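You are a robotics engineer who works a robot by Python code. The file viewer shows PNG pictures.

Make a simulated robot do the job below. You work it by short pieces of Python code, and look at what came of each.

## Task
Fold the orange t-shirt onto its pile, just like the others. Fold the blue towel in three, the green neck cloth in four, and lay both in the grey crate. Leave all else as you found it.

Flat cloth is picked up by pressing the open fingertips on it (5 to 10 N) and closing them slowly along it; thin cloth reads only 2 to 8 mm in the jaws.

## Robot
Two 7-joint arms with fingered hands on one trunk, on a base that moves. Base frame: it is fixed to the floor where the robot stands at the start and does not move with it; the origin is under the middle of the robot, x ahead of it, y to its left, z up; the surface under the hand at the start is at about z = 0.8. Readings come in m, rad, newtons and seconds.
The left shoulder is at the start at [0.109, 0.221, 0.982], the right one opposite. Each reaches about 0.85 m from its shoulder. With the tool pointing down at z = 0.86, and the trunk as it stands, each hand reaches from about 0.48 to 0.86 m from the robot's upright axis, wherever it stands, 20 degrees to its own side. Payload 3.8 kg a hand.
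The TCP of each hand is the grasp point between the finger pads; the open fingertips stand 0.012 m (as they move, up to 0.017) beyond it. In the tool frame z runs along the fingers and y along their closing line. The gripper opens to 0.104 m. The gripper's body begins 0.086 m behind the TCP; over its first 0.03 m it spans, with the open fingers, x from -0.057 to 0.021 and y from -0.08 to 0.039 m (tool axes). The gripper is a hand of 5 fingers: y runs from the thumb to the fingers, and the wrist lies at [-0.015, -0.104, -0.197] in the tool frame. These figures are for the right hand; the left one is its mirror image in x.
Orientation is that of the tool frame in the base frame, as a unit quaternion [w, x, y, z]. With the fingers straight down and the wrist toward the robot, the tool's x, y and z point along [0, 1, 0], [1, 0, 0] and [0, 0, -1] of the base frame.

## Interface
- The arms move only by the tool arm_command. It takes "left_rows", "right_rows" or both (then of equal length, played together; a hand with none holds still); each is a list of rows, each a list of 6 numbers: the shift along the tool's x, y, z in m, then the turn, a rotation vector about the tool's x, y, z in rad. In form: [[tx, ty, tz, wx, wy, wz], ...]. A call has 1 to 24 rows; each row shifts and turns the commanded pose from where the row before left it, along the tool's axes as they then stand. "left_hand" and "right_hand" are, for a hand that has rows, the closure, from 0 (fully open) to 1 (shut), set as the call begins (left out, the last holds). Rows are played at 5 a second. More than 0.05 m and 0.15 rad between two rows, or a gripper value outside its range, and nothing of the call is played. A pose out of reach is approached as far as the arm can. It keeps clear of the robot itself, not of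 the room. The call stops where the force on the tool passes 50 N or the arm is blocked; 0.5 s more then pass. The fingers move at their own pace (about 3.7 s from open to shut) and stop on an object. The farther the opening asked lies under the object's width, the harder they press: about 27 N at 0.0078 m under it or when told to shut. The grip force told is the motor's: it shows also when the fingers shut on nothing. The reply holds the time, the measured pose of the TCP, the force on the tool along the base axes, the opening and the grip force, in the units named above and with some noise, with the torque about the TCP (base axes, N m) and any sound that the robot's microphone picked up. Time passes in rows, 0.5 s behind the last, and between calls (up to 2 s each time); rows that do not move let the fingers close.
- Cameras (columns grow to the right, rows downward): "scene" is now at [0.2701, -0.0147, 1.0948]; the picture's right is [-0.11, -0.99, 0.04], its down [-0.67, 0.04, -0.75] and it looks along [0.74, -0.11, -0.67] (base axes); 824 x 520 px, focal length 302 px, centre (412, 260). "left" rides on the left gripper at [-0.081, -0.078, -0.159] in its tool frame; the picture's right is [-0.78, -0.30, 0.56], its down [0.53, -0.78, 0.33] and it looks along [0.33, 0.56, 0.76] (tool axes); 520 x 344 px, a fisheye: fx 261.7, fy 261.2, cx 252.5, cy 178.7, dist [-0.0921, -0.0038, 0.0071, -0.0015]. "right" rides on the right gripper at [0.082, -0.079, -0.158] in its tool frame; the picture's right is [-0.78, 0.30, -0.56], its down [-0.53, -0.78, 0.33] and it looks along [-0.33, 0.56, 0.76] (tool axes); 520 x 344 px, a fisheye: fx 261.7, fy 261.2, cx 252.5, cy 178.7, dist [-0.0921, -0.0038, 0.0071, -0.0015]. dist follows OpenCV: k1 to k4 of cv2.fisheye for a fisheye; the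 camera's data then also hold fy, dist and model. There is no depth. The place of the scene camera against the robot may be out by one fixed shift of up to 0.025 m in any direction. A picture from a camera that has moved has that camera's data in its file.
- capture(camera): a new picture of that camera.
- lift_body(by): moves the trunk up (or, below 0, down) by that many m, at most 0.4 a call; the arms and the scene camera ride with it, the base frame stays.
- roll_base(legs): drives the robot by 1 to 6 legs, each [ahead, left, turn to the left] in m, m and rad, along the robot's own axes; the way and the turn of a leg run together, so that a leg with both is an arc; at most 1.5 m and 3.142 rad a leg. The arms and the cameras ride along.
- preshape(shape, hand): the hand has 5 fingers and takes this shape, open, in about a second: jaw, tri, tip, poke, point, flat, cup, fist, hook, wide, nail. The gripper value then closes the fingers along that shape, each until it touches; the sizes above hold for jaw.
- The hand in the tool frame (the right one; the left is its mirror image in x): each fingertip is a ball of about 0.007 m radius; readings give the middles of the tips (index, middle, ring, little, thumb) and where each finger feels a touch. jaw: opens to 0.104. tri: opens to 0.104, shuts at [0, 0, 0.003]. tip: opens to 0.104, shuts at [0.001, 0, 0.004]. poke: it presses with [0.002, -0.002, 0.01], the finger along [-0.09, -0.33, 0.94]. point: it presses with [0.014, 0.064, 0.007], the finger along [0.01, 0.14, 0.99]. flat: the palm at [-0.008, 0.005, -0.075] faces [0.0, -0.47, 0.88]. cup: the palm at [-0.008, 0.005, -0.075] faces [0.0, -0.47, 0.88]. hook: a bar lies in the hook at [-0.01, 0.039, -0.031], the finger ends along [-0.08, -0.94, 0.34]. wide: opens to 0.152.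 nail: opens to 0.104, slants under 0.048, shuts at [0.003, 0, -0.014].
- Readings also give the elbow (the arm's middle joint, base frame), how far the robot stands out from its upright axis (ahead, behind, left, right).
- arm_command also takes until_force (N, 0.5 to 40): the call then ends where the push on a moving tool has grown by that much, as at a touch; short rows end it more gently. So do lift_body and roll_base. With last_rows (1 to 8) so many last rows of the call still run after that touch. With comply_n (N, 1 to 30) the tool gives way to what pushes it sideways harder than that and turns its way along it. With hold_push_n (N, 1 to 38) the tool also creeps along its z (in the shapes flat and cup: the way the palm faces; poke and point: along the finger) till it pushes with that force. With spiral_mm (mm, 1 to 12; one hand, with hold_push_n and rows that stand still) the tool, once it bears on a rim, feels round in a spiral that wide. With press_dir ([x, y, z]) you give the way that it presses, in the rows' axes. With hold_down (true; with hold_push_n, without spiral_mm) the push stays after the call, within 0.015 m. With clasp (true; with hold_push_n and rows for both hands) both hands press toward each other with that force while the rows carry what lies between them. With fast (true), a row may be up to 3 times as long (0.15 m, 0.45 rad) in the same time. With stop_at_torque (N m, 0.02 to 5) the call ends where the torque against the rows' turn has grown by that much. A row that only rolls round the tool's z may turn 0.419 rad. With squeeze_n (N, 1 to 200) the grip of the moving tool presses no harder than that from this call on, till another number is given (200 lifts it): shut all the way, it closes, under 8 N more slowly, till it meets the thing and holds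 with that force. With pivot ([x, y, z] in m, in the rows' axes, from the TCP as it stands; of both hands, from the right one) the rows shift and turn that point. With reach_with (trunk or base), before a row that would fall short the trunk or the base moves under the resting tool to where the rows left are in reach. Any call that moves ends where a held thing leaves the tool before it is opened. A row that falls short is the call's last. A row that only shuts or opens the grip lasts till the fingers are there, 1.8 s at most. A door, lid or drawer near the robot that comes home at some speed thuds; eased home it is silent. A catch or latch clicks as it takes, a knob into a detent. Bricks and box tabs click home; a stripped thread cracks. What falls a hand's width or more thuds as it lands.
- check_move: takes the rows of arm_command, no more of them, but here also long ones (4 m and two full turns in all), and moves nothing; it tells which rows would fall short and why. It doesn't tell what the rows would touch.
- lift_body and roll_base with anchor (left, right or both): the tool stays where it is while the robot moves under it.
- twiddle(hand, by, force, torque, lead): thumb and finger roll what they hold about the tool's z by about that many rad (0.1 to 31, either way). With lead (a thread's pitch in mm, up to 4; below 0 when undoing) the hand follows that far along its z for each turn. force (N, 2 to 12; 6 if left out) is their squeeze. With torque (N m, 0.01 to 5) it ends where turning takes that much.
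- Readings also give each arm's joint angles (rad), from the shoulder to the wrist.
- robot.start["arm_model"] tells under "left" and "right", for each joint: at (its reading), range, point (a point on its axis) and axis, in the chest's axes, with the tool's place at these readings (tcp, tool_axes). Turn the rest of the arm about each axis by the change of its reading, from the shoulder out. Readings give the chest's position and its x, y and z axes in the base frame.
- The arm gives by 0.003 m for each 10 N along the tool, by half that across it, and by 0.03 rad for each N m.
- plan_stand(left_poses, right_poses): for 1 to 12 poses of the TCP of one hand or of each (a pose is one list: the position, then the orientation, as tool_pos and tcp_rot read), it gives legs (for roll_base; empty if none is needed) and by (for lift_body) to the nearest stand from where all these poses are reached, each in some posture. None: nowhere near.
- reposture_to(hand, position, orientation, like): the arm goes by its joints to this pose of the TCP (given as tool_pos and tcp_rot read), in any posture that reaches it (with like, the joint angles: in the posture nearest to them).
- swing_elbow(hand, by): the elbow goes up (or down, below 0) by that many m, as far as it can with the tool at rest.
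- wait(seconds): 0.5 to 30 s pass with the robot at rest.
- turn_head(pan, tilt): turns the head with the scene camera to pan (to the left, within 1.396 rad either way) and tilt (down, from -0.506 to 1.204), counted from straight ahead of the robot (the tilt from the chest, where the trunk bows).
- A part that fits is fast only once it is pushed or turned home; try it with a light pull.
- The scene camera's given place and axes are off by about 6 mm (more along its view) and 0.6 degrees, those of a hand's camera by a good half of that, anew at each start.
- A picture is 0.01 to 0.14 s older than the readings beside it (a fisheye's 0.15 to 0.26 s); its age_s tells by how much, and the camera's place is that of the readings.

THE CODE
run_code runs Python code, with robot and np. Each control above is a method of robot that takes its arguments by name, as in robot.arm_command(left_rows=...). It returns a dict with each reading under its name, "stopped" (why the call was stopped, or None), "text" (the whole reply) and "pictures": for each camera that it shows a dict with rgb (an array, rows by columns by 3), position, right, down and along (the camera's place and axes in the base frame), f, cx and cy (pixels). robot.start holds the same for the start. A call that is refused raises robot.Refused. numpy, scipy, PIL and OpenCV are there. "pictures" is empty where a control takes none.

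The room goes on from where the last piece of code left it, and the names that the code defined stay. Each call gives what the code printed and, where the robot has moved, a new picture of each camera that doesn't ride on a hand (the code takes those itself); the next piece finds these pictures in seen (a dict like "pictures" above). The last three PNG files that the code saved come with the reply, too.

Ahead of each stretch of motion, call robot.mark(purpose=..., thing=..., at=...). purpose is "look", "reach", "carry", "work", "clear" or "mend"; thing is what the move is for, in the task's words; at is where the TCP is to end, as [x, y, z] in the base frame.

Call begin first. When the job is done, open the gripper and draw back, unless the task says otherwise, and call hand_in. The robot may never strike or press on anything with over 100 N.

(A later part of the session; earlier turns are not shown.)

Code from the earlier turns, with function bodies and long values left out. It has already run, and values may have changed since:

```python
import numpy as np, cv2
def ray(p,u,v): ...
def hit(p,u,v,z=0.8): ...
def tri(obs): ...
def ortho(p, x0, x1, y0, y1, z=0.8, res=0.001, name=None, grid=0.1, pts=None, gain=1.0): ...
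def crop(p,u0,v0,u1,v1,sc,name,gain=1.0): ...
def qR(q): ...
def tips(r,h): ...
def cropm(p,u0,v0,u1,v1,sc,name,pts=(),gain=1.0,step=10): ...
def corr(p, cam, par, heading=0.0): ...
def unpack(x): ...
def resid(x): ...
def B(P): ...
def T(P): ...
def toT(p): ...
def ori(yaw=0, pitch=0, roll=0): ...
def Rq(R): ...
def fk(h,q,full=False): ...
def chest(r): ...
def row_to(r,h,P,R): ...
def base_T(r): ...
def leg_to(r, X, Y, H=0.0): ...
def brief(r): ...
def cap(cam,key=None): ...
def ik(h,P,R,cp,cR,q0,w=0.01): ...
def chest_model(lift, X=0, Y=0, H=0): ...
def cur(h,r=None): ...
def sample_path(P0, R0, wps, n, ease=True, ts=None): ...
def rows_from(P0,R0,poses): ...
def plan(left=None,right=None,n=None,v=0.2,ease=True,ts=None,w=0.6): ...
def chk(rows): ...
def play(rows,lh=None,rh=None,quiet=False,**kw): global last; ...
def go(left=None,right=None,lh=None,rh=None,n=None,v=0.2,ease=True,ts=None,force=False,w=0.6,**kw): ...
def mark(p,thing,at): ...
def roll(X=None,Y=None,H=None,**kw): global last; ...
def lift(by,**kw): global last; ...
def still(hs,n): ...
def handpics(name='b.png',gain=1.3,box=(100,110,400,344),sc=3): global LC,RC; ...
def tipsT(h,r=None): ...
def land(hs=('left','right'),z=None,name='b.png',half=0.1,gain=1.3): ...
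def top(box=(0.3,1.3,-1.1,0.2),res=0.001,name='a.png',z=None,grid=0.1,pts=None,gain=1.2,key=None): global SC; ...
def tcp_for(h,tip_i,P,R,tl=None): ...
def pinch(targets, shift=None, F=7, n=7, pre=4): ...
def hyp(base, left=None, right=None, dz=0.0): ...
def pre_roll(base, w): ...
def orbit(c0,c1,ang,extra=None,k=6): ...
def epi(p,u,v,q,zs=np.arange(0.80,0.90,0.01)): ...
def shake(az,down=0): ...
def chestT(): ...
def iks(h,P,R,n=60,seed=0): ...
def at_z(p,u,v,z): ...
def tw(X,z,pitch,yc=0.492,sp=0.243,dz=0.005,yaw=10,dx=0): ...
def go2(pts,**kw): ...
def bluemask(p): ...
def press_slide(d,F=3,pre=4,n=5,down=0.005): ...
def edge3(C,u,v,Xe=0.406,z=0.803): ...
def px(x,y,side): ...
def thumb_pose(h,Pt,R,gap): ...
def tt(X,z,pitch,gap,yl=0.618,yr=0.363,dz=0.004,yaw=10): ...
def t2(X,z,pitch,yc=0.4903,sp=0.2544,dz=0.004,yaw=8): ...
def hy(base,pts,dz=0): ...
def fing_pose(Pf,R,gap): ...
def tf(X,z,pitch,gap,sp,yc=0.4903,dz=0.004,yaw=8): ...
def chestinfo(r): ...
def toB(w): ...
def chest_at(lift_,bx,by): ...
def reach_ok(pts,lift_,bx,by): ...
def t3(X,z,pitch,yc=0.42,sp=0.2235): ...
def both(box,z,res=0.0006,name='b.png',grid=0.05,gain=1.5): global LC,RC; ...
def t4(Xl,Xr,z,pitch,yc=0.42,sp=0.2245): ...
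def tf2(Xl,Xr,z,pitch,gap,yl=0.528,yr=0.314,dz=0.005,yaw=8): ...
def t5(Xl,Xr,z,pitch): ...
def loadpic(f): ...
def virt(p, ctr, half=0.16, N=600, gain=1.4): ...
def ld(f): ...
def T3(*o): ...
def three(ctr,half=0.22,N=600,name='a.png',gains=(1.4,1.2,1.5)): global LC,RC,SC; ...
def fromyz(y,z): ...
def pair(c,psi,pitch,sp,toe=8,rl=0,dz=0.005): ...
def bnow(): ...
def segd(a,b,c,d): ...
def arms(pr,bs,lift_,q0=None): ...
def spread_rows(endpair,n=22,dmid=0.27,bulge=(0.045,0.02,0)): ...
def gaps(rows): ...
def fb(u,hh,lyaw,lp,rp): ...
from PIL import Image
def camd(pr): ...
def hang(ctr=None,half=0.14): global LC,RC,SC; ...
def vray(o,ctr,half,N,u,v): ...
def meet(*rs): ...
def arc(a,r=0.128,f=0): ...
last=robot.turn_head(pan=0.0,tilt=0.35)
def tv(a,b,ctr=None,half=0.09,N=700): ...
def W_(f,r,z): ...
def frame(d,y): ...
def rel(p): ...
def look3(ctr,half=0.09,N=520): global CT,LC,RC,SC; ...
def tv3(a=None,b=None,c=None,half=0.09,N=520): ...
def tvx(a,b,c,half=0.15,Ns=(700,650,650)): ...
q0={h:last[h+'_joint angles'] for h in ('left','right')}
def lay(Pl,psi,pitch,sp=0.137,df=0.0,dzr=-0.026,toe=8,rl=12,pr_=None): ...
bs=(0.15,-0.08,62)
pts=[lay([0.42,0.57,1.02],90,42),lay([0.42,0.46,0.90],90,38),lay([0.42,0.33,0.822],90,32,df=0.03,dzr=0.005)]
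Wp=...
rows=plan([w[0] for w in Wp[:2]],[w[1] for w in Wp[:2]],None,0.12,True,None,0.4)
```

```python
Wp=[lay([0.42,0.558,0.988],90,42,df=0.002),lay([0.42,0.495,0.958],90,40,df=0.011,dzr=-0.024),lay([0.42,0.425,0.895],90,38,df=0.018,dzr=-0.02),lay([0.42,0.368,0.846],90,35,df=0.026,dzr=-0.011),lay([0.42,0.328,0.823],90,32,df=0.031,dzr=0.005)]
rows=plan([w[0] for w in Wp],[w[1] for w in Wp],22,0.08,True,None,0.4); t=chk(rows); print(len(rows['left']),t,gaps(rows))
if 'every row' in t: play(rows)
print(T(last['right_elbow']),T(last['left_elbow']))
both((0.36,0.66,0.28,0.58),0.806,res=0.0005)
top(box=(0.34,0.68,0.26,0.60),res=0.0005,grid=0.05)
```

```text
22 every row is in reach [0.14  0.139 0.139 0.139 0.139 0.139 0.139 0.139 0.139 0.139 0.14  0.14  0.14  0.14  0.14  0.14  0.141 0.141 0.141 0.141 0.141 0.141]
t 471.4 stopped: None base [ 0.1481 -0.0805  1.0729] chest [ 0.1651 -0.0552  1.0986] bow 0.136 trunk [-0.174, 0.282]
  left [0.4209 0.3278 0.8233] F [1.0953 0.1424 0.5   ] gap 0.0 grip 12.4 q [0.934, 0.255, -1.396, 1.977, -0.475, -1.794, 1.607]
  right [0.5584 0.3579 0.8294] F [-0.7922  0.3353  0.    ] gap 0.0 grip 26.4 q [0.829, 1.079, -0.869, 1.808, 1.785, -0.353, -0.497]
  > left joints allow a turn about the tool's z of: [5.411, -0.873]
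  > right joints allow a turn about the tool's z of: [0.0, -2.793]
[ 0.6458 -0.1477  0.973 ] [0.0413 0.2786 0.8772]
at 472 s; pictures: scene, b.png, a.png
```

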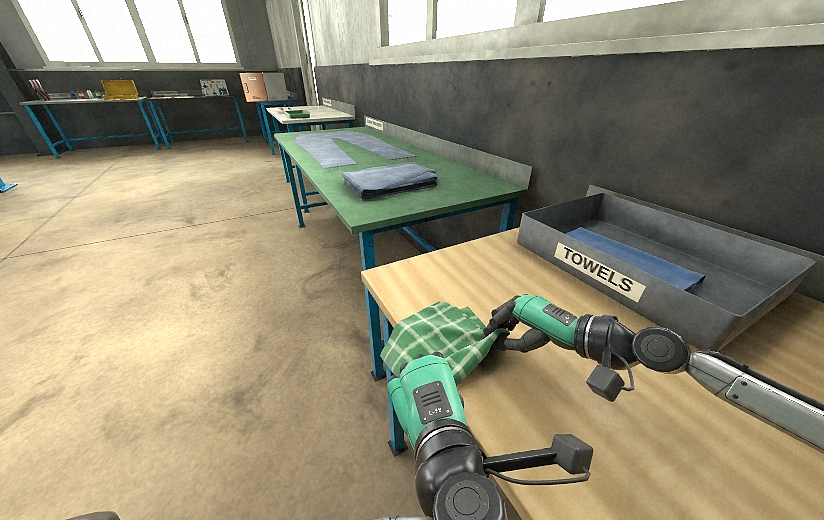

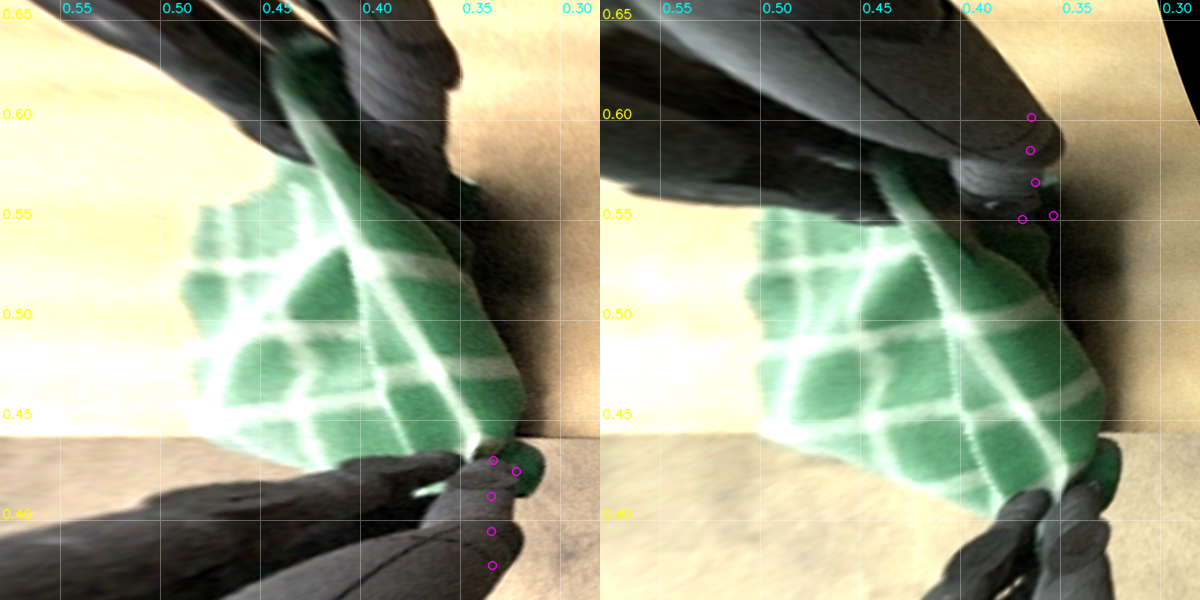

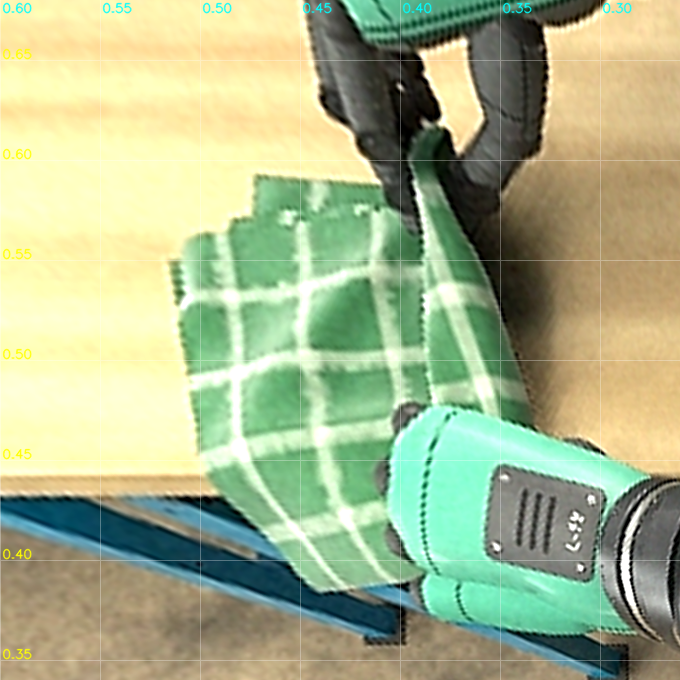

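```python
mark('clear','green neck cloth',[0.33,0.42,0.93])
W1=[lay([0.42,0.326,0.828],90,32,df=0.031,dzr=0.005)]
play(plan([W1[0][0]],[W1[0][1]],5,0.05,True,None,0.4),0.72,0.72,quiet=True)
W2=[lay([0.418,0.30,0.846],90,35,df=0.022,dzr=0.002),lay([0.40,0.285,0.885],84,40,sp=0.15,df=0.02,dzr=0.005),pair([0.41,0.385,0.935],61.5,50,0.17,toe=6,rl=8)]
rows=plan([w[0] for w in W2],[w[1] for w in W2],None,0.12,True,None,0.5); t=chk(rows); print(len(rows['left']),t,gaps(rows),[camd(w) for w in W2])
if 'every row' in t: play(rows,0.6,0.6)
both((0.34,0.66,0.27,0.57),0.806,res=0.0005,gain=1.0)
top(box=(0.34,0.68,0.26,0.60),res=0.0005,grid=0.05,gain=1.0)
```

```text
14 every row is in reach [0.14  0.14  0.141 0.147 0.154 0.16  0.165 0.168 0.169 0.169 0.17  0.17  0.17  0.17 ] [0.092, 0.107, 0.091]
t 477.1 stopped: None base [ 0.1481 -0.0805  1.0729] chest [ 0.1652 -0.0549  1.0981] bow 0.136 trunk [-0.174, 0.282]
  left [0.3359 0.4248 0.9349] F [ 0.8462 -0.1183  0.5   ] gap 0.041 grip 0.1 q [0.93, 0.974, -1.136, 2.374, -0.417, -1.056, 1.52]
  right [0.4844 0.3449 0.9402] F [-0.4994  0.4007  0.    ] gap 0.0406 grip 0.0 q [0.991, 1.038, -1.173, 2.396, 2.759, 1.061, -1.585]
  > left joints allow a turn about the tool's z of: [1.571, -1.92]
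  > right joints allow a turn about the tool's z of: [1.92, -5.411]
at 477 s; pictures: scene, b.png, a.png
```

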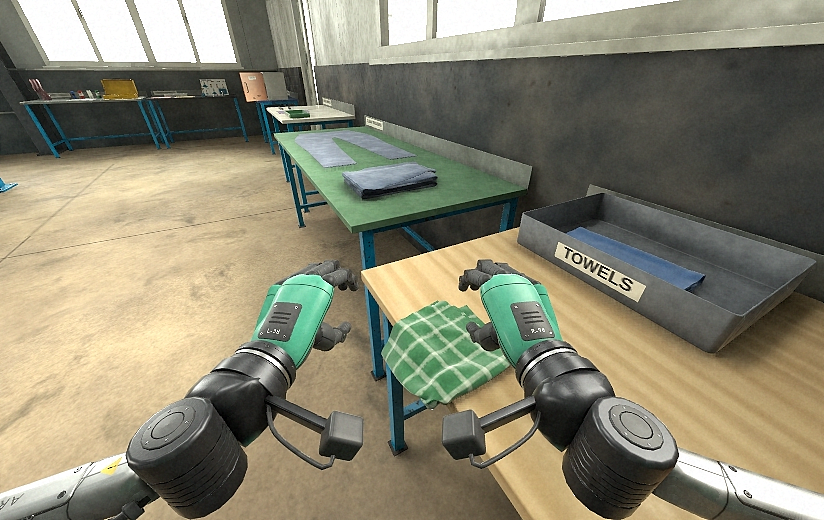

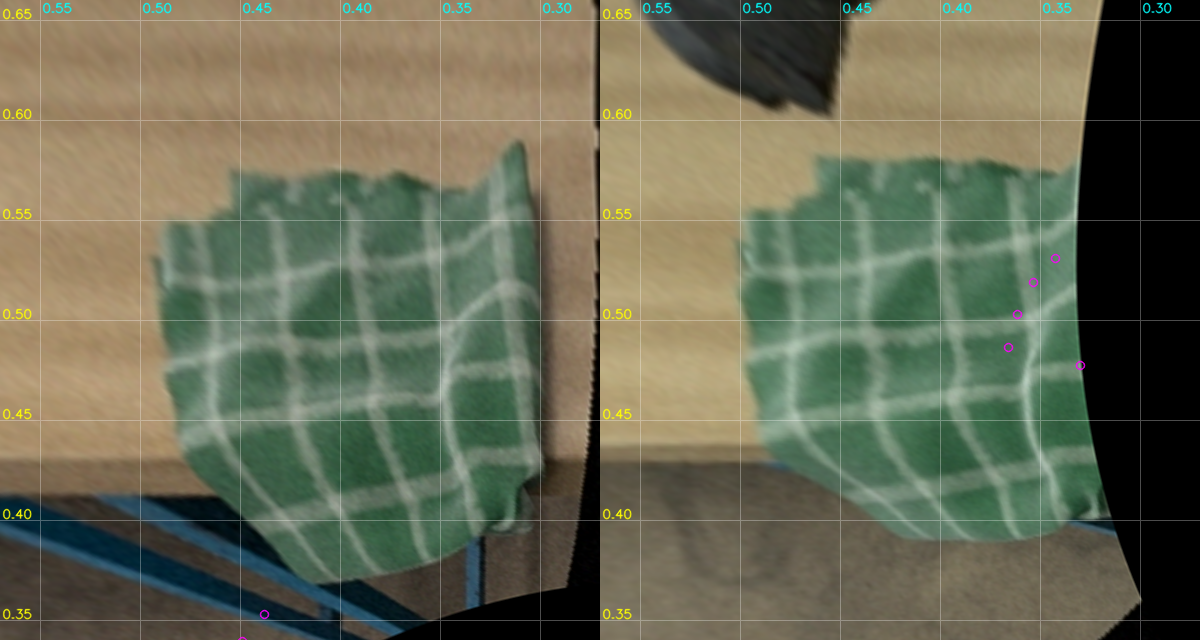

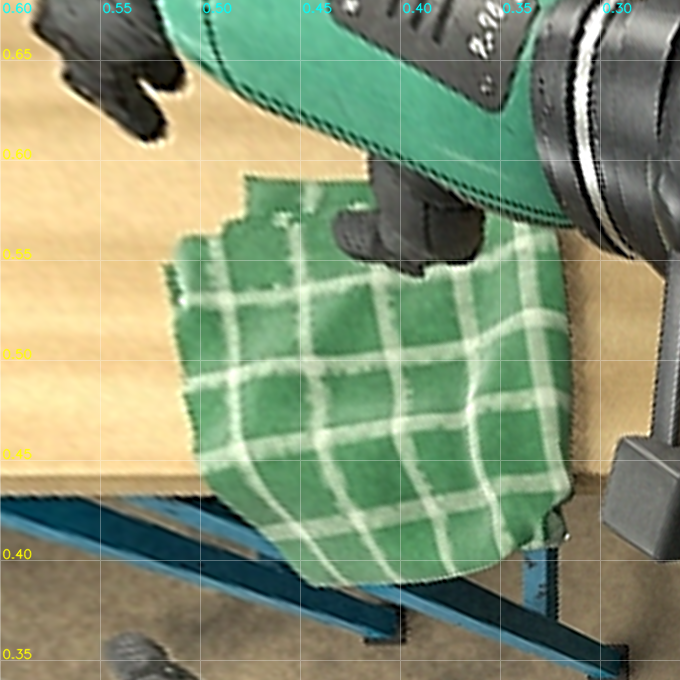

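```python
mark('mend','green neck cloth',[0.37,0.41,0.935])
roll(X=-0.17,Y=0.41,H=0.0)
LC=cap('left');RC=cap('right');SC=cap('scene')
CT=np.array([0.44,0.41,0.785])
Image.fromarray(virt(SC,CT,0.14,800,1.2)).save('a.png')
Image.fromarray(np.hstack([virt(LC,CT,0.14,650,1.4),virt(RC,CT,0.14,650,1.4)])).save('b.png')
```

```text
t 481.0 stopped: None base [-0.1771  0.4079  0.0189] chest [-0.1456  0.4065  1.098 ] bow 0.205 trunk [-0.174, 0.282]
  left [0.356  0.4953 0.9346] F [ 0.2181 -0.9759  0.4   ] gap 0.041 grip 0.0 q [0.93, 0.972, -1.138, 2.372, -0.419, -1.056, 1.52]
  right [0.3601 0.3269 0.9402] F [0.1619 0.651  0.1   ] gap 0.0406 grip 0.1 q [0.991, 1.038, -1.173, 2.396, 2.759, 1.061, -1.585]
  > cut short: leg 1
at 481 s; pictures: scene, a.png, b.png
```

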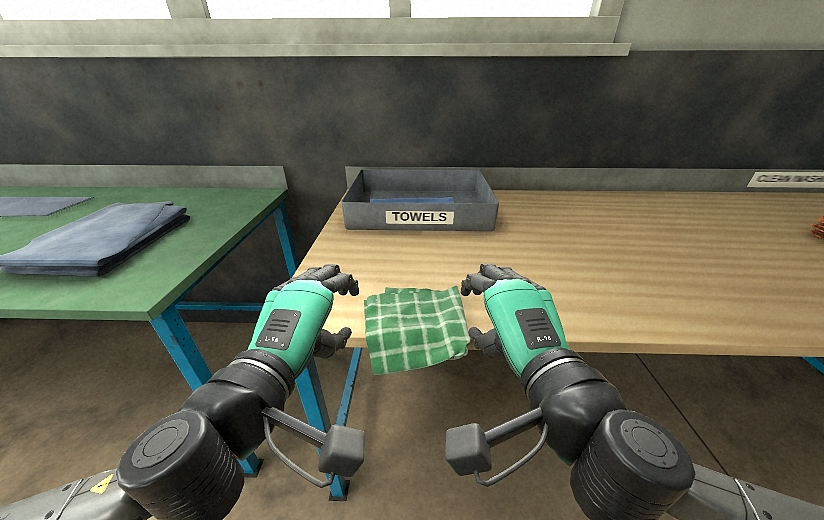

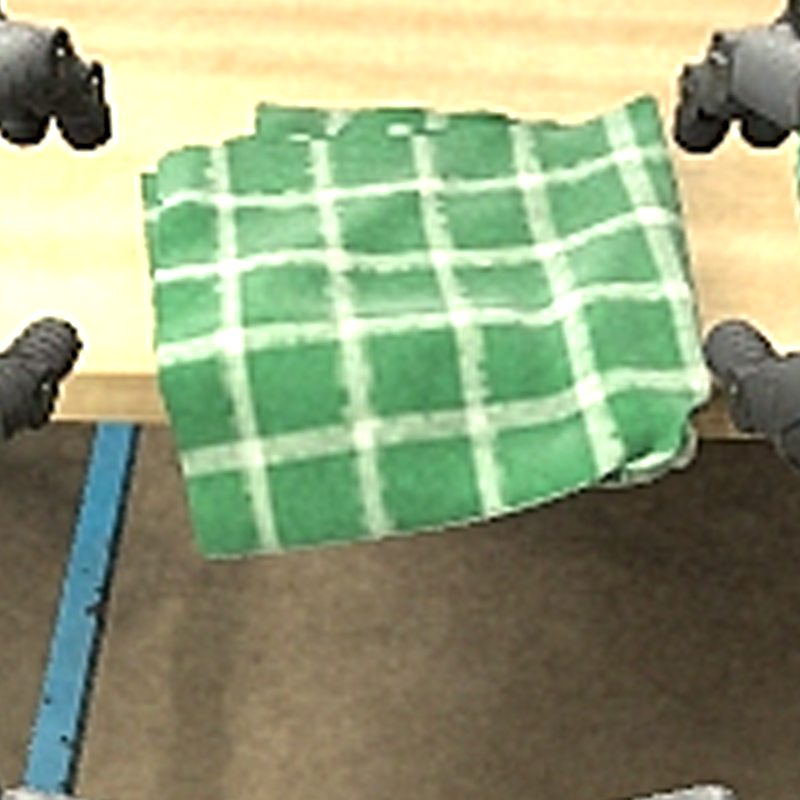

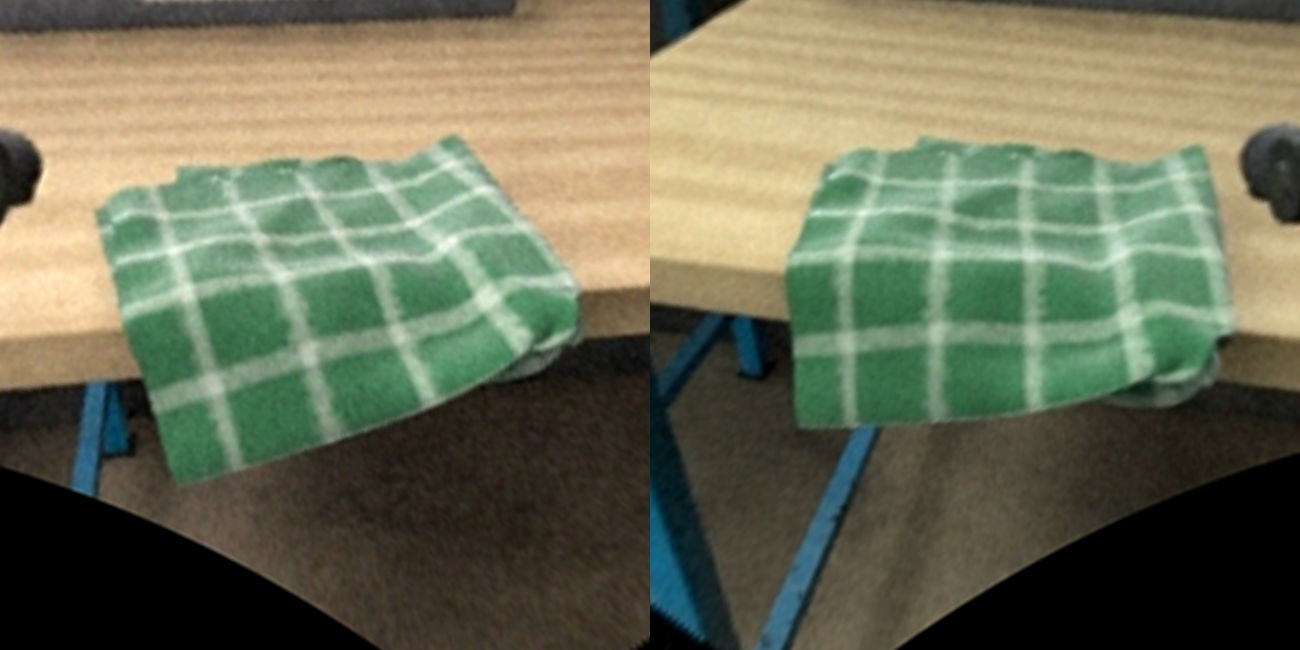

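```python
def tq(a,b,c,half=0.14,Ns=(800,650,650)):
    rs=[vray(C['position'],CT,half,N,*p) for C,p,N in zip((SC,LC,RC),(a,b,c),Ns) if p is not None]
    P,e=meet(*rs); return np.round(P,3),round(float(e),4)
for nm,a,b,c in (('top corner',(205,558),(177,485),(148,428)),('x 9,6',(258,455),(215,385),(198,343)),('x 9,7',(236,340),(187,295),(195,255)),('edge 7',(490,513),(428,402),(386,412)),('edge 6',(615,470),(532,347),(497,375)),('centre',(700,400),(578,305),(582,335)),('L4 corner',(165,152),(115,190),(192,152)),('L1 corner',(259,103),(178,168),(268,139)),('L3',(142,174),(97,211),(176,165))):
    print(nm,tq(a,b,c))
for p in (85,100,115):
    pr=pair([0.35,0.41,0.745],0,p,0.17,toe=6,rl=10)
    rows=plan([pr[0]],[pr[1]],None,0.15,True,None,0.5); print(p,camd(pr),len(rows['left']),chk(rows))
    o,d=arms(pr,bnow(),0.09,{h:last[h+'_joint angles'] for h in ('left','right')}); print([(np.round(o[h][0],2).tolist(),np.round(o[h][1],3).item()) for h in o])
```

```text
top corner (array([0.393, 0.477, 0.752]), 0.0034)
x 9,6 (array([0.413, 0.458, 0.784]), 0.0035)
x 9,7 (array([0.444, 0.467, 0.807]), 0.0034)
edge 7 (array([0.393, 0.377, 0.781]), 0.0027)
edge 6 (array([0.392, 0.339, 0.805]), 0.0037)
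centre (array([0.424, 0.307, 0.803]), 0.0063)
L4 corner (array([0.546, 0.503, 0.807]), 0.0025)
L1 corner (array([0.59 , 0.472, 0.797]), 0.0028)
L3 (array([0.544, 0.513, 0.797]), 0.0031)
85 0.102 8 every row is in reach
[([0.62, 0.6, -1.35, 1.41, -1.91, -1.3, 2.56], 0.0), ([0.64, 0.64, -1.4, 1.46, 1.3, 1.35, -0.62], 0.0)]
100 0.097 11 every row is in reach
[([0.66, 0.41, -1.36, 1.04, -2.09, -1.59, 2.71], 0.0), ([0.67, 0.46, -1.4, 1.1, 1.11, 1.61, -0.48], 0.0)]
115 0.091 15 every row is in reach
[([0.75, 0.03, -1.32, 0.3, -2.18, -1.98, 2.97], 0.001), ([0.74, 0.16, -1.37, 0.52, 1.01, 1.94, -0.28], 0.0)]
at 481 s; pictures: scene
```

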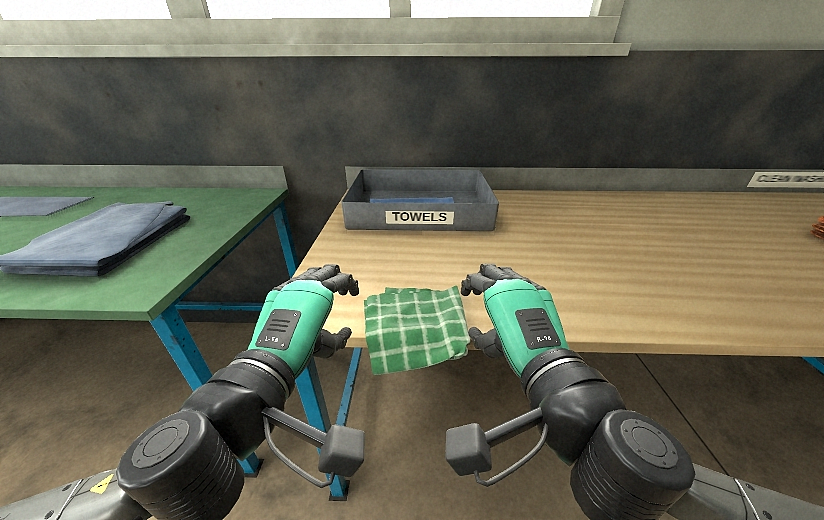

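```python
RR=ori(0,90,38); RL=ori(0,90,-30)
PreR=np.array([0.362,0.405,0.775]); PreL=np.array([0.35,0.51,0.79])
print(camd(((PreL,RL),(PreR,RR))),camd(((np.array([0.415,0.455,0.805]),RL),(np.array([0.42,0.412,0.82]),RR))))
seqR=[(PreR,RR),([0.40,0.43,0.775],RR),([0.42,0.412,0.82],RR),([0.405,0.335,0.80],ori(0,85,15))]
seqL=[(PreL,RL),(PreL,RL),([0.415,0.455,0.805],RL),([0.415,0.455,0.805],RL)]
print(hyp(bnow(),seqL,seqR))
hg=[(([0.46,0.49,0.95],ori(0,65,-28)),([0.46,0.36,0.955],ori(0,65,15))),(([0.47,0.49,1.10],ori(0,50,-25)),([0.47,0.36,1.105],ori(0,50,15)))]
print(hyp(bnow(),seqL+[h[0] for h in hg],seqR+[h[1] for h in hg]))
def cr(X,z,p,rlL=22,rlR=15,yc=0.425,sp=0.135): return ([X,yc+sp/2,z],ori(-4,p,-rlL)),([X,yc-sp/2,z+0.005],ori(4,p,rlR))
crs=[cr(0.87,1.10,50),cr(1.10,1.02,56),cr(1.10,0.985,55),cr(1.04,0.92,32),cr(0.99,0.86,12),cr(0.955,0.832,2)]
print(hy((0.22,0.425,0),crs),[camd(c) for c in crs])
q0={h:last[h+'_joint angles'] for h in ('left','right')}
for c in crs:
    o,d=arms(c,(0.22,0.425,0),0.09,q0); q0={h:o[h][0] for h in o}; print([(np.round(o[h][0],2).tolist(),np.round(o[h][1],3).item()) for h in o])
```

```text
0.149 0.087
every row is in reach
right hand would fall short: row 6 (row 6: joint 5 at its end (1 is at the shoulder); short by 0.072 m and 0.14 rad; another posture of the arm reaches the last pose; with reach_with the robot looks for a place from which the rows are in reach)
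right hand would fall short: row 1, 2, 4, 5, 6 (row 1: joint 5 at its end (1 is at the shoulder); short by 0.17 m and 0.087 rad; another posture of the arm reaches the last pose; with reach_with the robot looks for a place from which the rows are in reach) [0.107, 0.108, 0.108, 0.104, 0.097, 0.093]
[([1.4, 0.84, -0.99, 1.98, 0.31, -0.76, 1.26], 0.0), ([2.65, 0.66, -2.54, 1.96, 2.83, 0.68, -0.44], 0.049)]
[([1.58, 0.13, -1.08, 0.46, 0.1, 0.12, 1.19], 0.0), ([1.93, 0.12, -2.31, 0.61, 2.46, 0.33, -0.04], 0.0)]
[([1.55, 0.07, -1.02, 0.34, 0.09, 0.2, 1.13], 0.0), ([1.86, 0.1, -2.31, 0.55, 2.38, 0.34, 0.02], 0.0)]
[([1.83, 0.36, -1.95, 0.92, 0.76, -0.13, 1.45], 0.0), ([2.07, 0.17, -2.54, 0.91, 2.83, 0.13, -0.13], 0.014)]
[([1.93, 0.34, -2.15, 0.97, 1.84, -0.3, 0.66], 0.0), ([2.02, 0.16, -2.54, 0.82, 2.83, -0.26, -0.04], 0.032)]
[([1.91, 0.36, -2.12, 1.01, 1.91, -0.45, 0.63], 0.0), ([2.11, 0.17, -2.53, 1.02, 2.28, -0.36, 0.58], 0.0)]
at 481 s; pictures: scene
```

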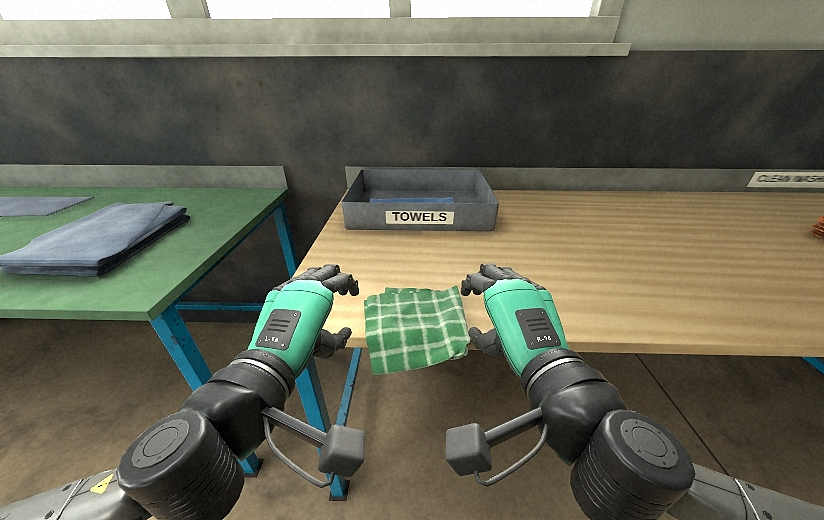

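```python
base=[(PreR,RR),([0.40,0.43,0.775],RR),([0.42,0.412,0.82],RR),([0.375,0.37,0.81],RR)]
tail=[([0.405,0.335,0.80],ori(0,50,15)),([0.46,0.36,0.955],ori(0,50,15)),([0.47,0.36,1.105],ori(0,50,15))]
for rl in (5,15,22,30,38,46,55):
    seq=base+[([0.37,0.34,0.81],ori(0,75,rl)),([0.37,0.33,0.82],ori(0,40,rl))]+tail
    print(rl,hyp(bnow(),None,seq)[:110])
print('--- pitch down while lifting')
for rl in (10,20,30,40,50):
    seq=base+[([0.405,0.335,0.80],ori(0,80,rl)),([0.45,0.36,0.90],ori(0,65,rl)),([0.46,0.36,1.0],ori(0,50,rl)),([0.47,0.36,1.105],ori(0,50,15))]
    print(rl,hyp(bnow(),None,seq)[:110])
```

```text
5 right hand would fall short: row 9 (row 9: joint 5 at its end (1 is at the shoulder); short by 0.144 m and 0.0
15 right hand would fall short: row 9 (row 9: joint 5 at its end (1 is at the shoulder); short by 0.144 m and 0.0
22 right hand would fall short: row 9 (row 9: joint 5 at its end (1 is at the shoulder); short by 0.143 m and 0.0
30 right hand would fall short: row 9 (row 9: joint 5 at its end (1 is at the shoulder); short by 0.145 m and 0.0
38 right hand would fall short: row 9 (row 9: joint 5 at its end (1 is at the shoulder); short by 0.147 m and 0.0
46 right hand would fall short: row 9 (row 9: joint 5 at its end (1 is at the shoulder); short by 0.147 m and 0.0
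55 right hand would fall short: row 9 (row 9: joint 5 at its end (1 is at the shoulder); short by 0.147 m and 0.0
--- pitch down while lifting
10 right hand would fall short: row 7, 8 (row 7: joint 5 at its end (1 is at the shoulder); short by 0.007 m and 
20 right hand would fall short: row 7, 8 (row 7: joint 5 at its end (1 is at the shoulder); short by 0.015 m and 
30 right hand would fall short: row 8 (row 8: joint 5 at its end (1 is at the shoulder); short by 0.089 m and 0.2
40 every row is in reach
50 every row is in reach
at 481 s; pictures: scene
```

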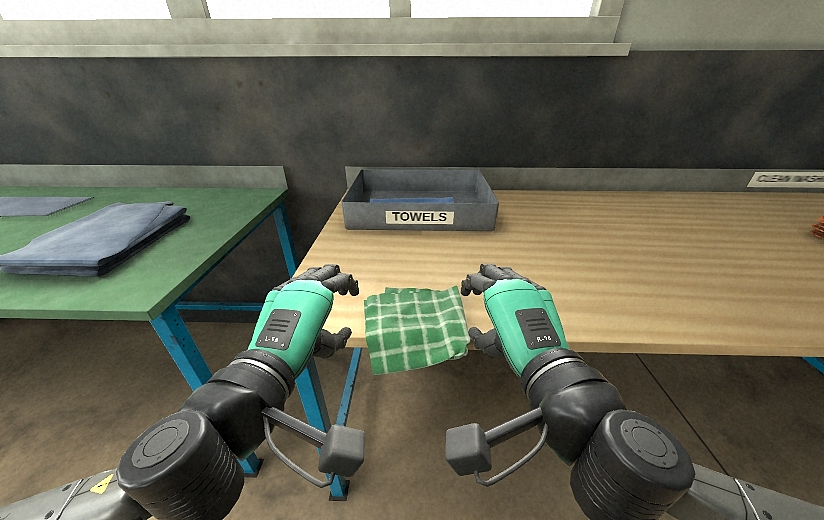

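```python
PreR=np.array([0.355,0.40,0.775]); PreL=np.array([0.35,0.525,0.785])
mark('mend','green neck cloth',[0.40,0.43,0.775])
go(left=[([0.335,0.515,0.85],ori(0,72,-20)),(PreL,RL)],right=[([0.33,0.36,0.85],ori(0,72,24)),(PreR,RR)],lh=0.55,rh=0.55,v=0.15,w=0.5)
def under(ctr,half=0.10):
    global LC,RC,SC,CT,HF
    LC=cap('left');RC=cap('right');SC=cap('scene');CT=np.array(ctr);HF=half
    Image.fromarray(virt(SC,CT,half,800,1.2)).save('a.png')
    Image.fromarray(np.hstack([virt(LC,CT,half,650,2.0),virt(RC,CT,half,650,2.0)])).save('b.png')
under([0.41,0.42,0.78],0.125)
```

```text
t 483.8 stopped: None base [-0.1771  0.4078  0.0189] chest [-0.1457  0.4074  1.099 ] bow 0.204 trunk [-0.174, 0.282]
  left [0.3499 0.5257 0.7845] F [-0.1183 -0.8462  0.8   ] gap 0.0462 grip 0.1 q [0.714, 0.757, -1.391, 1.436, -2.077, -1.3, 2.878]
  right [0.3549 0.4015 0.7742] F [-0.0873  0.3904  0.5   ] gap 0.0462 grip 0.0 q [0.798, 0.555, -1.497, 1.309, 1.068, 1.285, -0.279]
  > left joints allow a turn about the tool's z of: [2.967, -0.349]
  > right joints allow a turn about the tool's z of: [2.443, -5.585]
at 484 s; pictures: scene, a.png, b.png
```

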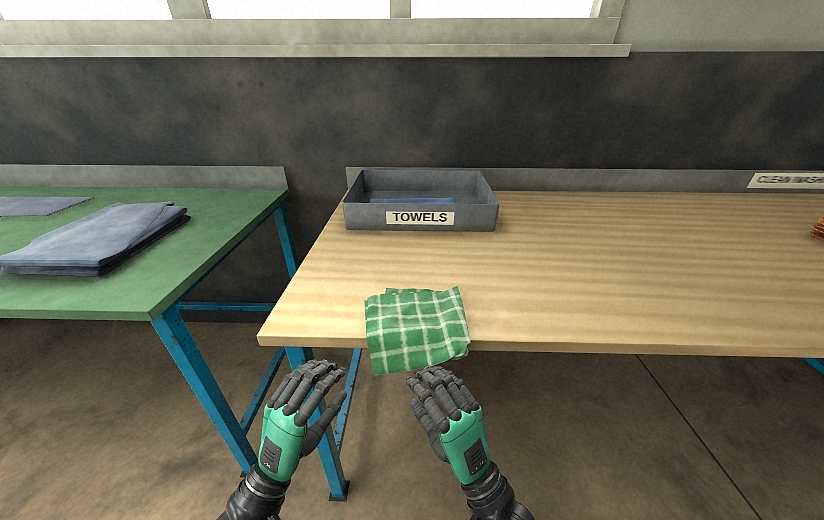

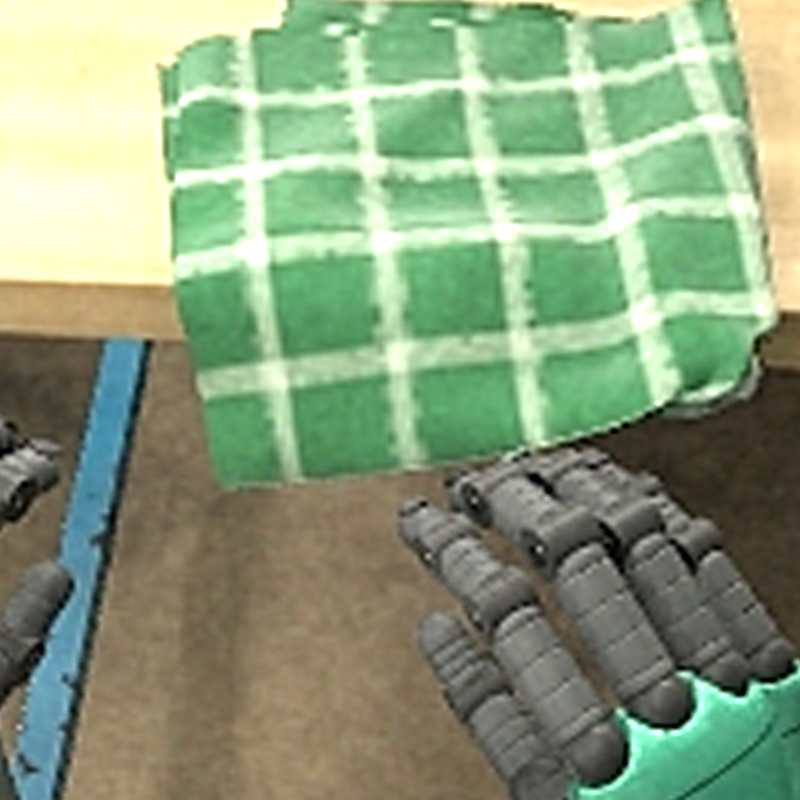

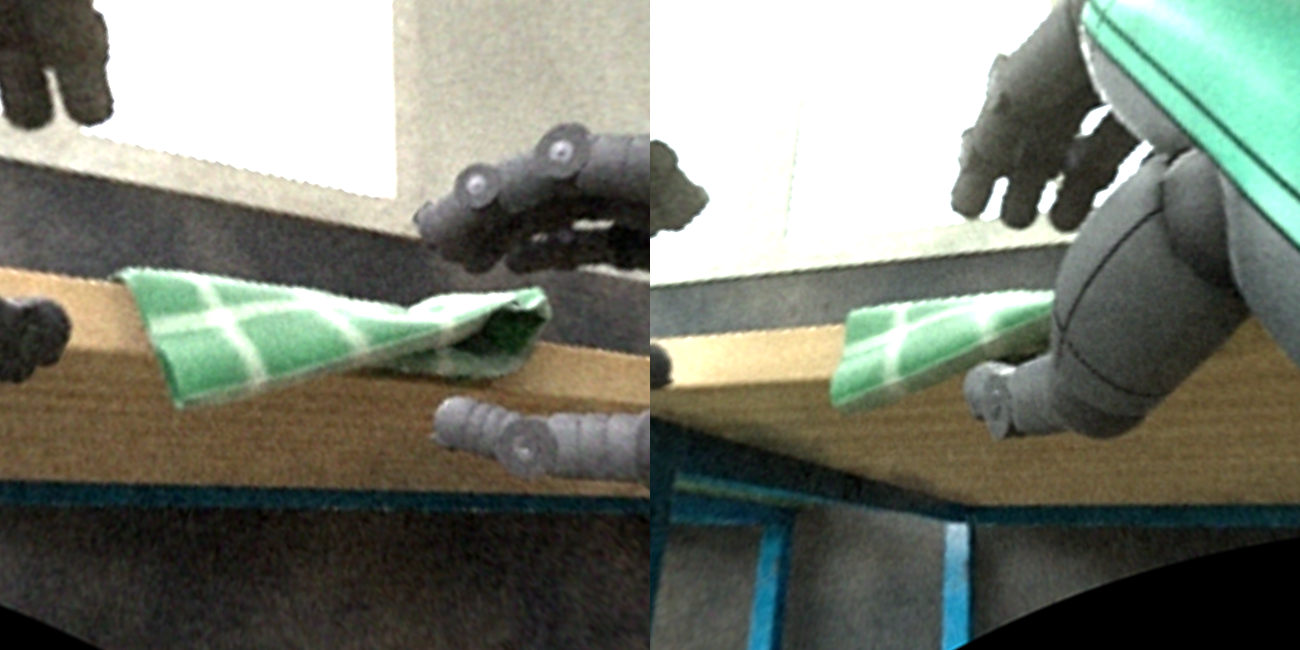

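```python
for nm,a,b,c in (('corner',(222,488),(178,404),(187,408)),('e9',(293,482),(260,381),(233,388)),('e8',(414,467),(363,350),(329,350)),('e7',(538,445),(442,325),None),('x96',(277,377),(220,318),(252,339)),('x86',(399,355),(333,313),(335,322)),('Rthumb',(437,632),(453,418),(337,388)),('Rindex',(415,517),(432,222),(320,205))):
    print(nm,tq(a,b,c,half=HF))
print(np.round(tipsT('right'),3))
# table edge from left cam: top edge at z=.801
for u,v in ((50,275),(620,352)):
    o,d=vray(LC['position'],CT,HF,650,u,v); print('edge',np.round(o+d*(0.801-o[2])/d[2],3))
for u,v in ((50,283),(790,312)):
    o,d=vray(SC['position'],CT,HF,800,u,v); print('edge sc',np.round(o+d*(0.801-o[2])/d[2],3))
```

```text
corner (array([0.401, 0.475, 0.746]), 0.005)
e9 (array([0.396, 0.452, 0.753]), 0.0016)
e8 (array([0.394, 0.414, 0.766]), 0.0017)
e7 (array([0.394, 0.377, 0.781]), 0.0001)
x96 (array([0.42 , 0.457, 0.78 ]), 0.0039)
x86 (array([0.419, 0.417, 0.787]), 0.0051)
Rthumb (array([0.352, 0.403, 0.739]), 0.0021)
Rindex (array([0.351, 0.409, 0.8  ]), 0.0031)
[[0.354 0.408 0.804]
 [0.365 0.396 0.806]
 [0.372 0.38  0.805]
 [0.372 0.36  0.808]
 [0.357 0.403 0.743]]
edge [0.459 0.517 0.801]
edge [0.458 0.209 0.801]
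edge sc [0.433 0.532 0.801]
edge sc [0.435 0.3   0.801]
at 484 s; pictures: none, as the robot has not moved
```

```python
go(right=[([0.385,0.418,0.776],RR),([0.409,0.428,0.778],RR)],v=0.07,quiet=True)
rows=plan(None,[([0.403,0.428,0.790],RR),([0.395,0.428,0.804],RR)],8,0.05,False,None,0.5)
rows['right']+=[[0.0]*6]*2
play(rows,None,1.0)
under([0.42,0.42,0.79],0.125)
P,R=cur('right'); print(np.round(R.inv().apply(np.array(tipsT('right'))-P),3))
```

```text
t 487.9 stopped: None base [-0.1771  0.4078  0.0189] chest [-0.1456  0.4074  1.0987] bow 0.205 trunk [-0.174, 0.282]
  left [0.3498 0.5258 0.7845] F [-0.1183 -0.8462  0.8   ] gap 0.0462 grip 0.1 q [0.714, 0.759, -1.389, 1.438, -2.075, -1.299, 2.876]
  right [0.3956 0.4276 0.8043] F [0.2491 0.2606 0.3   ] gap 0.0 grip 27.1 q [0.874, 0.483, -1.463, 1.264, 1.1, 1.196, -0.276]
  > right joints allow a turn about the tool's z of: [2.443, -5.585]
[[ 0.008  0.002  0.004]
 [-0.011 -0.     0.004]
 [-0.028 -0.     0.001]
 [-0.042  0.002 -0.012]
 [-0.    -0.009  0.004]]
at 488 s; pictures: scene, a.png, b.png
```

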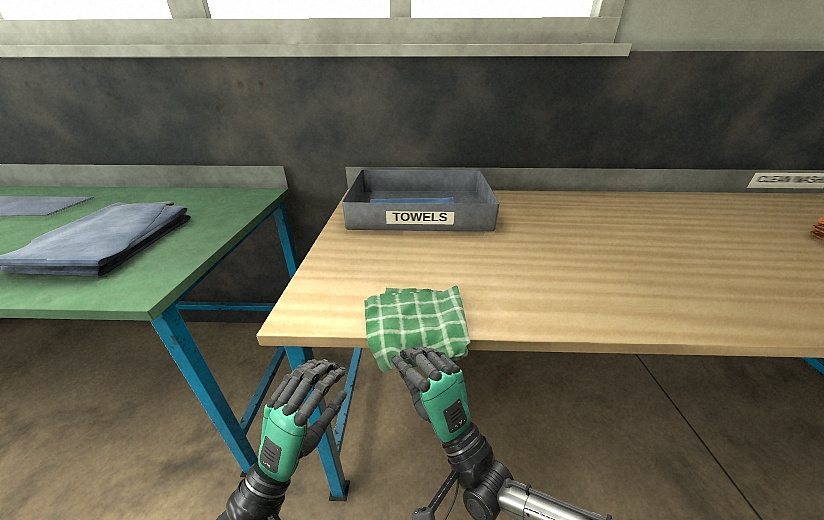

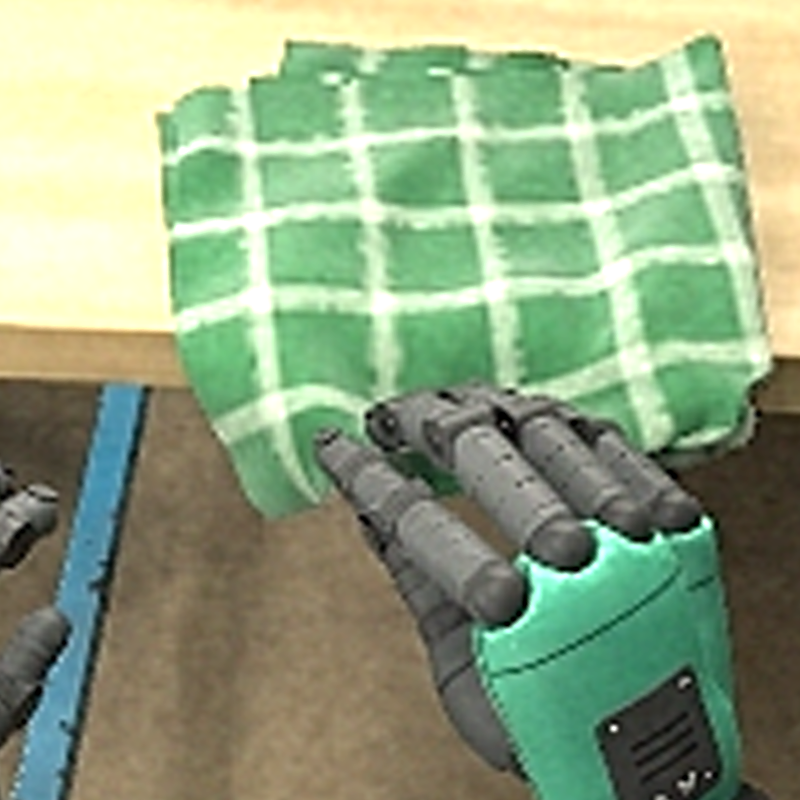

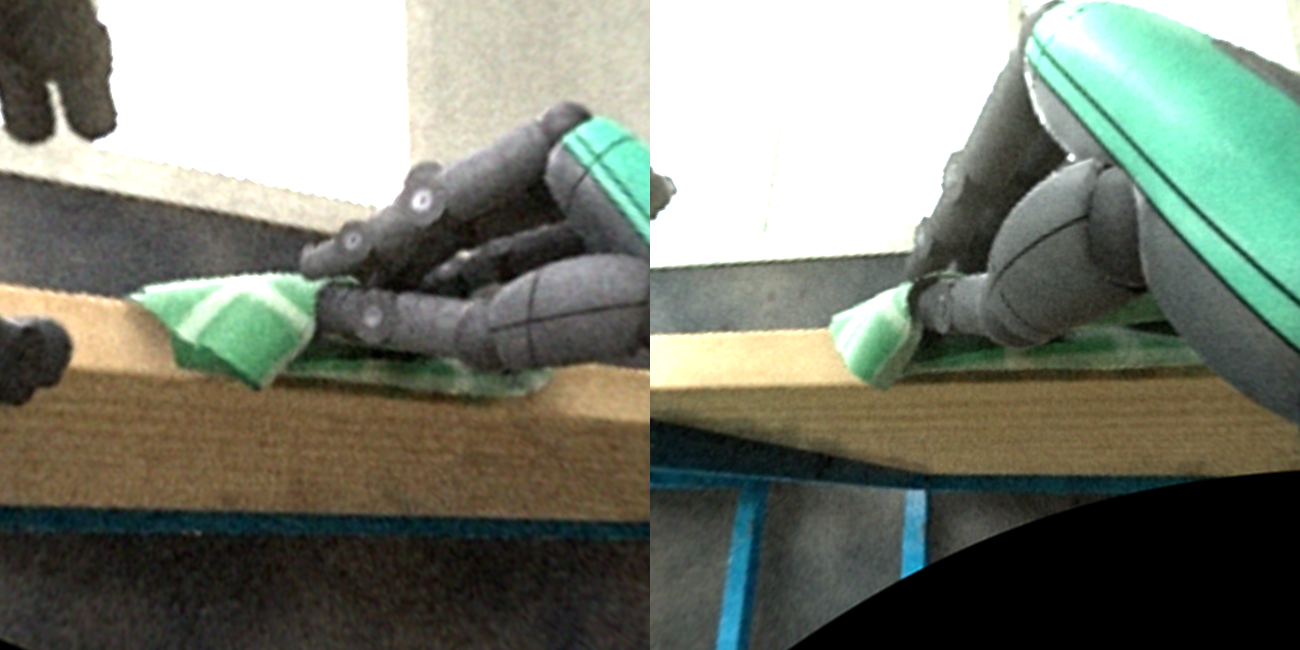

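```python
under([0.415,0.445,0.78],0.07)
o,d=vray(LC['position'],np.array([0.42,0.42,0.79]),0.125,650,177,364)
for X in (0.41,0.42,0.43): print(np.round(o+d*(X-o[0])/d[0],3))
```

```text
[0.41  0.479 0.766]
[0.42  0.476 0.769]
[0.43  0.474 0.771]
at 490 s; pictures: a.png, b.png
```

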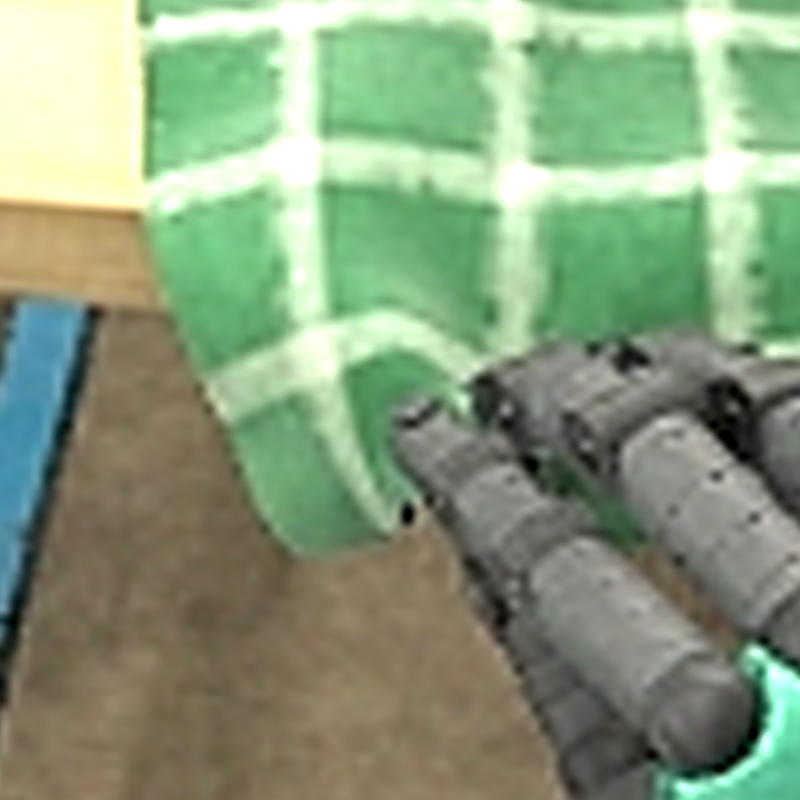

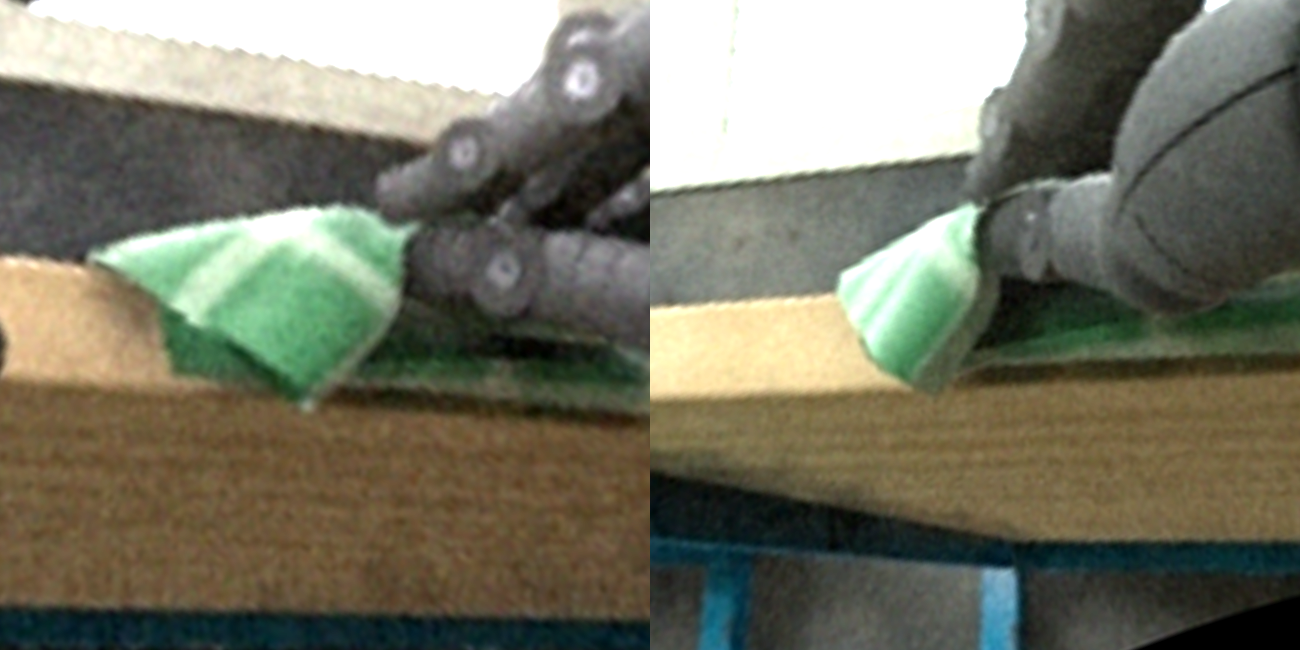

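```python
go(right=[([0.408,0.427,0.822],ori(0,88,37)),([0.424,0.424,0.824],ori(0,86,35))],v=0.04)
under([0.425,0.43,0.79],0.11)
```

```text
t 493.3 stopped: None base [-0.1771  0.4078  0.0189] chest [-0.1454  0.4073  1.0982] bow 0.205 trunk [-0.174, 0.282]
  left [0.3498 0.5258 0.7846] F [-0.0207 -0.8244  0.9   ] gap 0.0462 grip 0.0 q [0.714, 0.759, -1.389, 1.44, -2.075, -1.299, 2.876]
  right [0.4233 0.4239 0.824 ] F [-0.2067  0.4661  0.    ] gap 0.0 grip 27.4 q [0.906, 0.51, -1.421, 1.34, 1.216, 1.079, -0.335]
  > right joints allow a turn about the tool's z of: [2.443, -5.585]
at 493 s; pictures: scene, a.png, b.png
```

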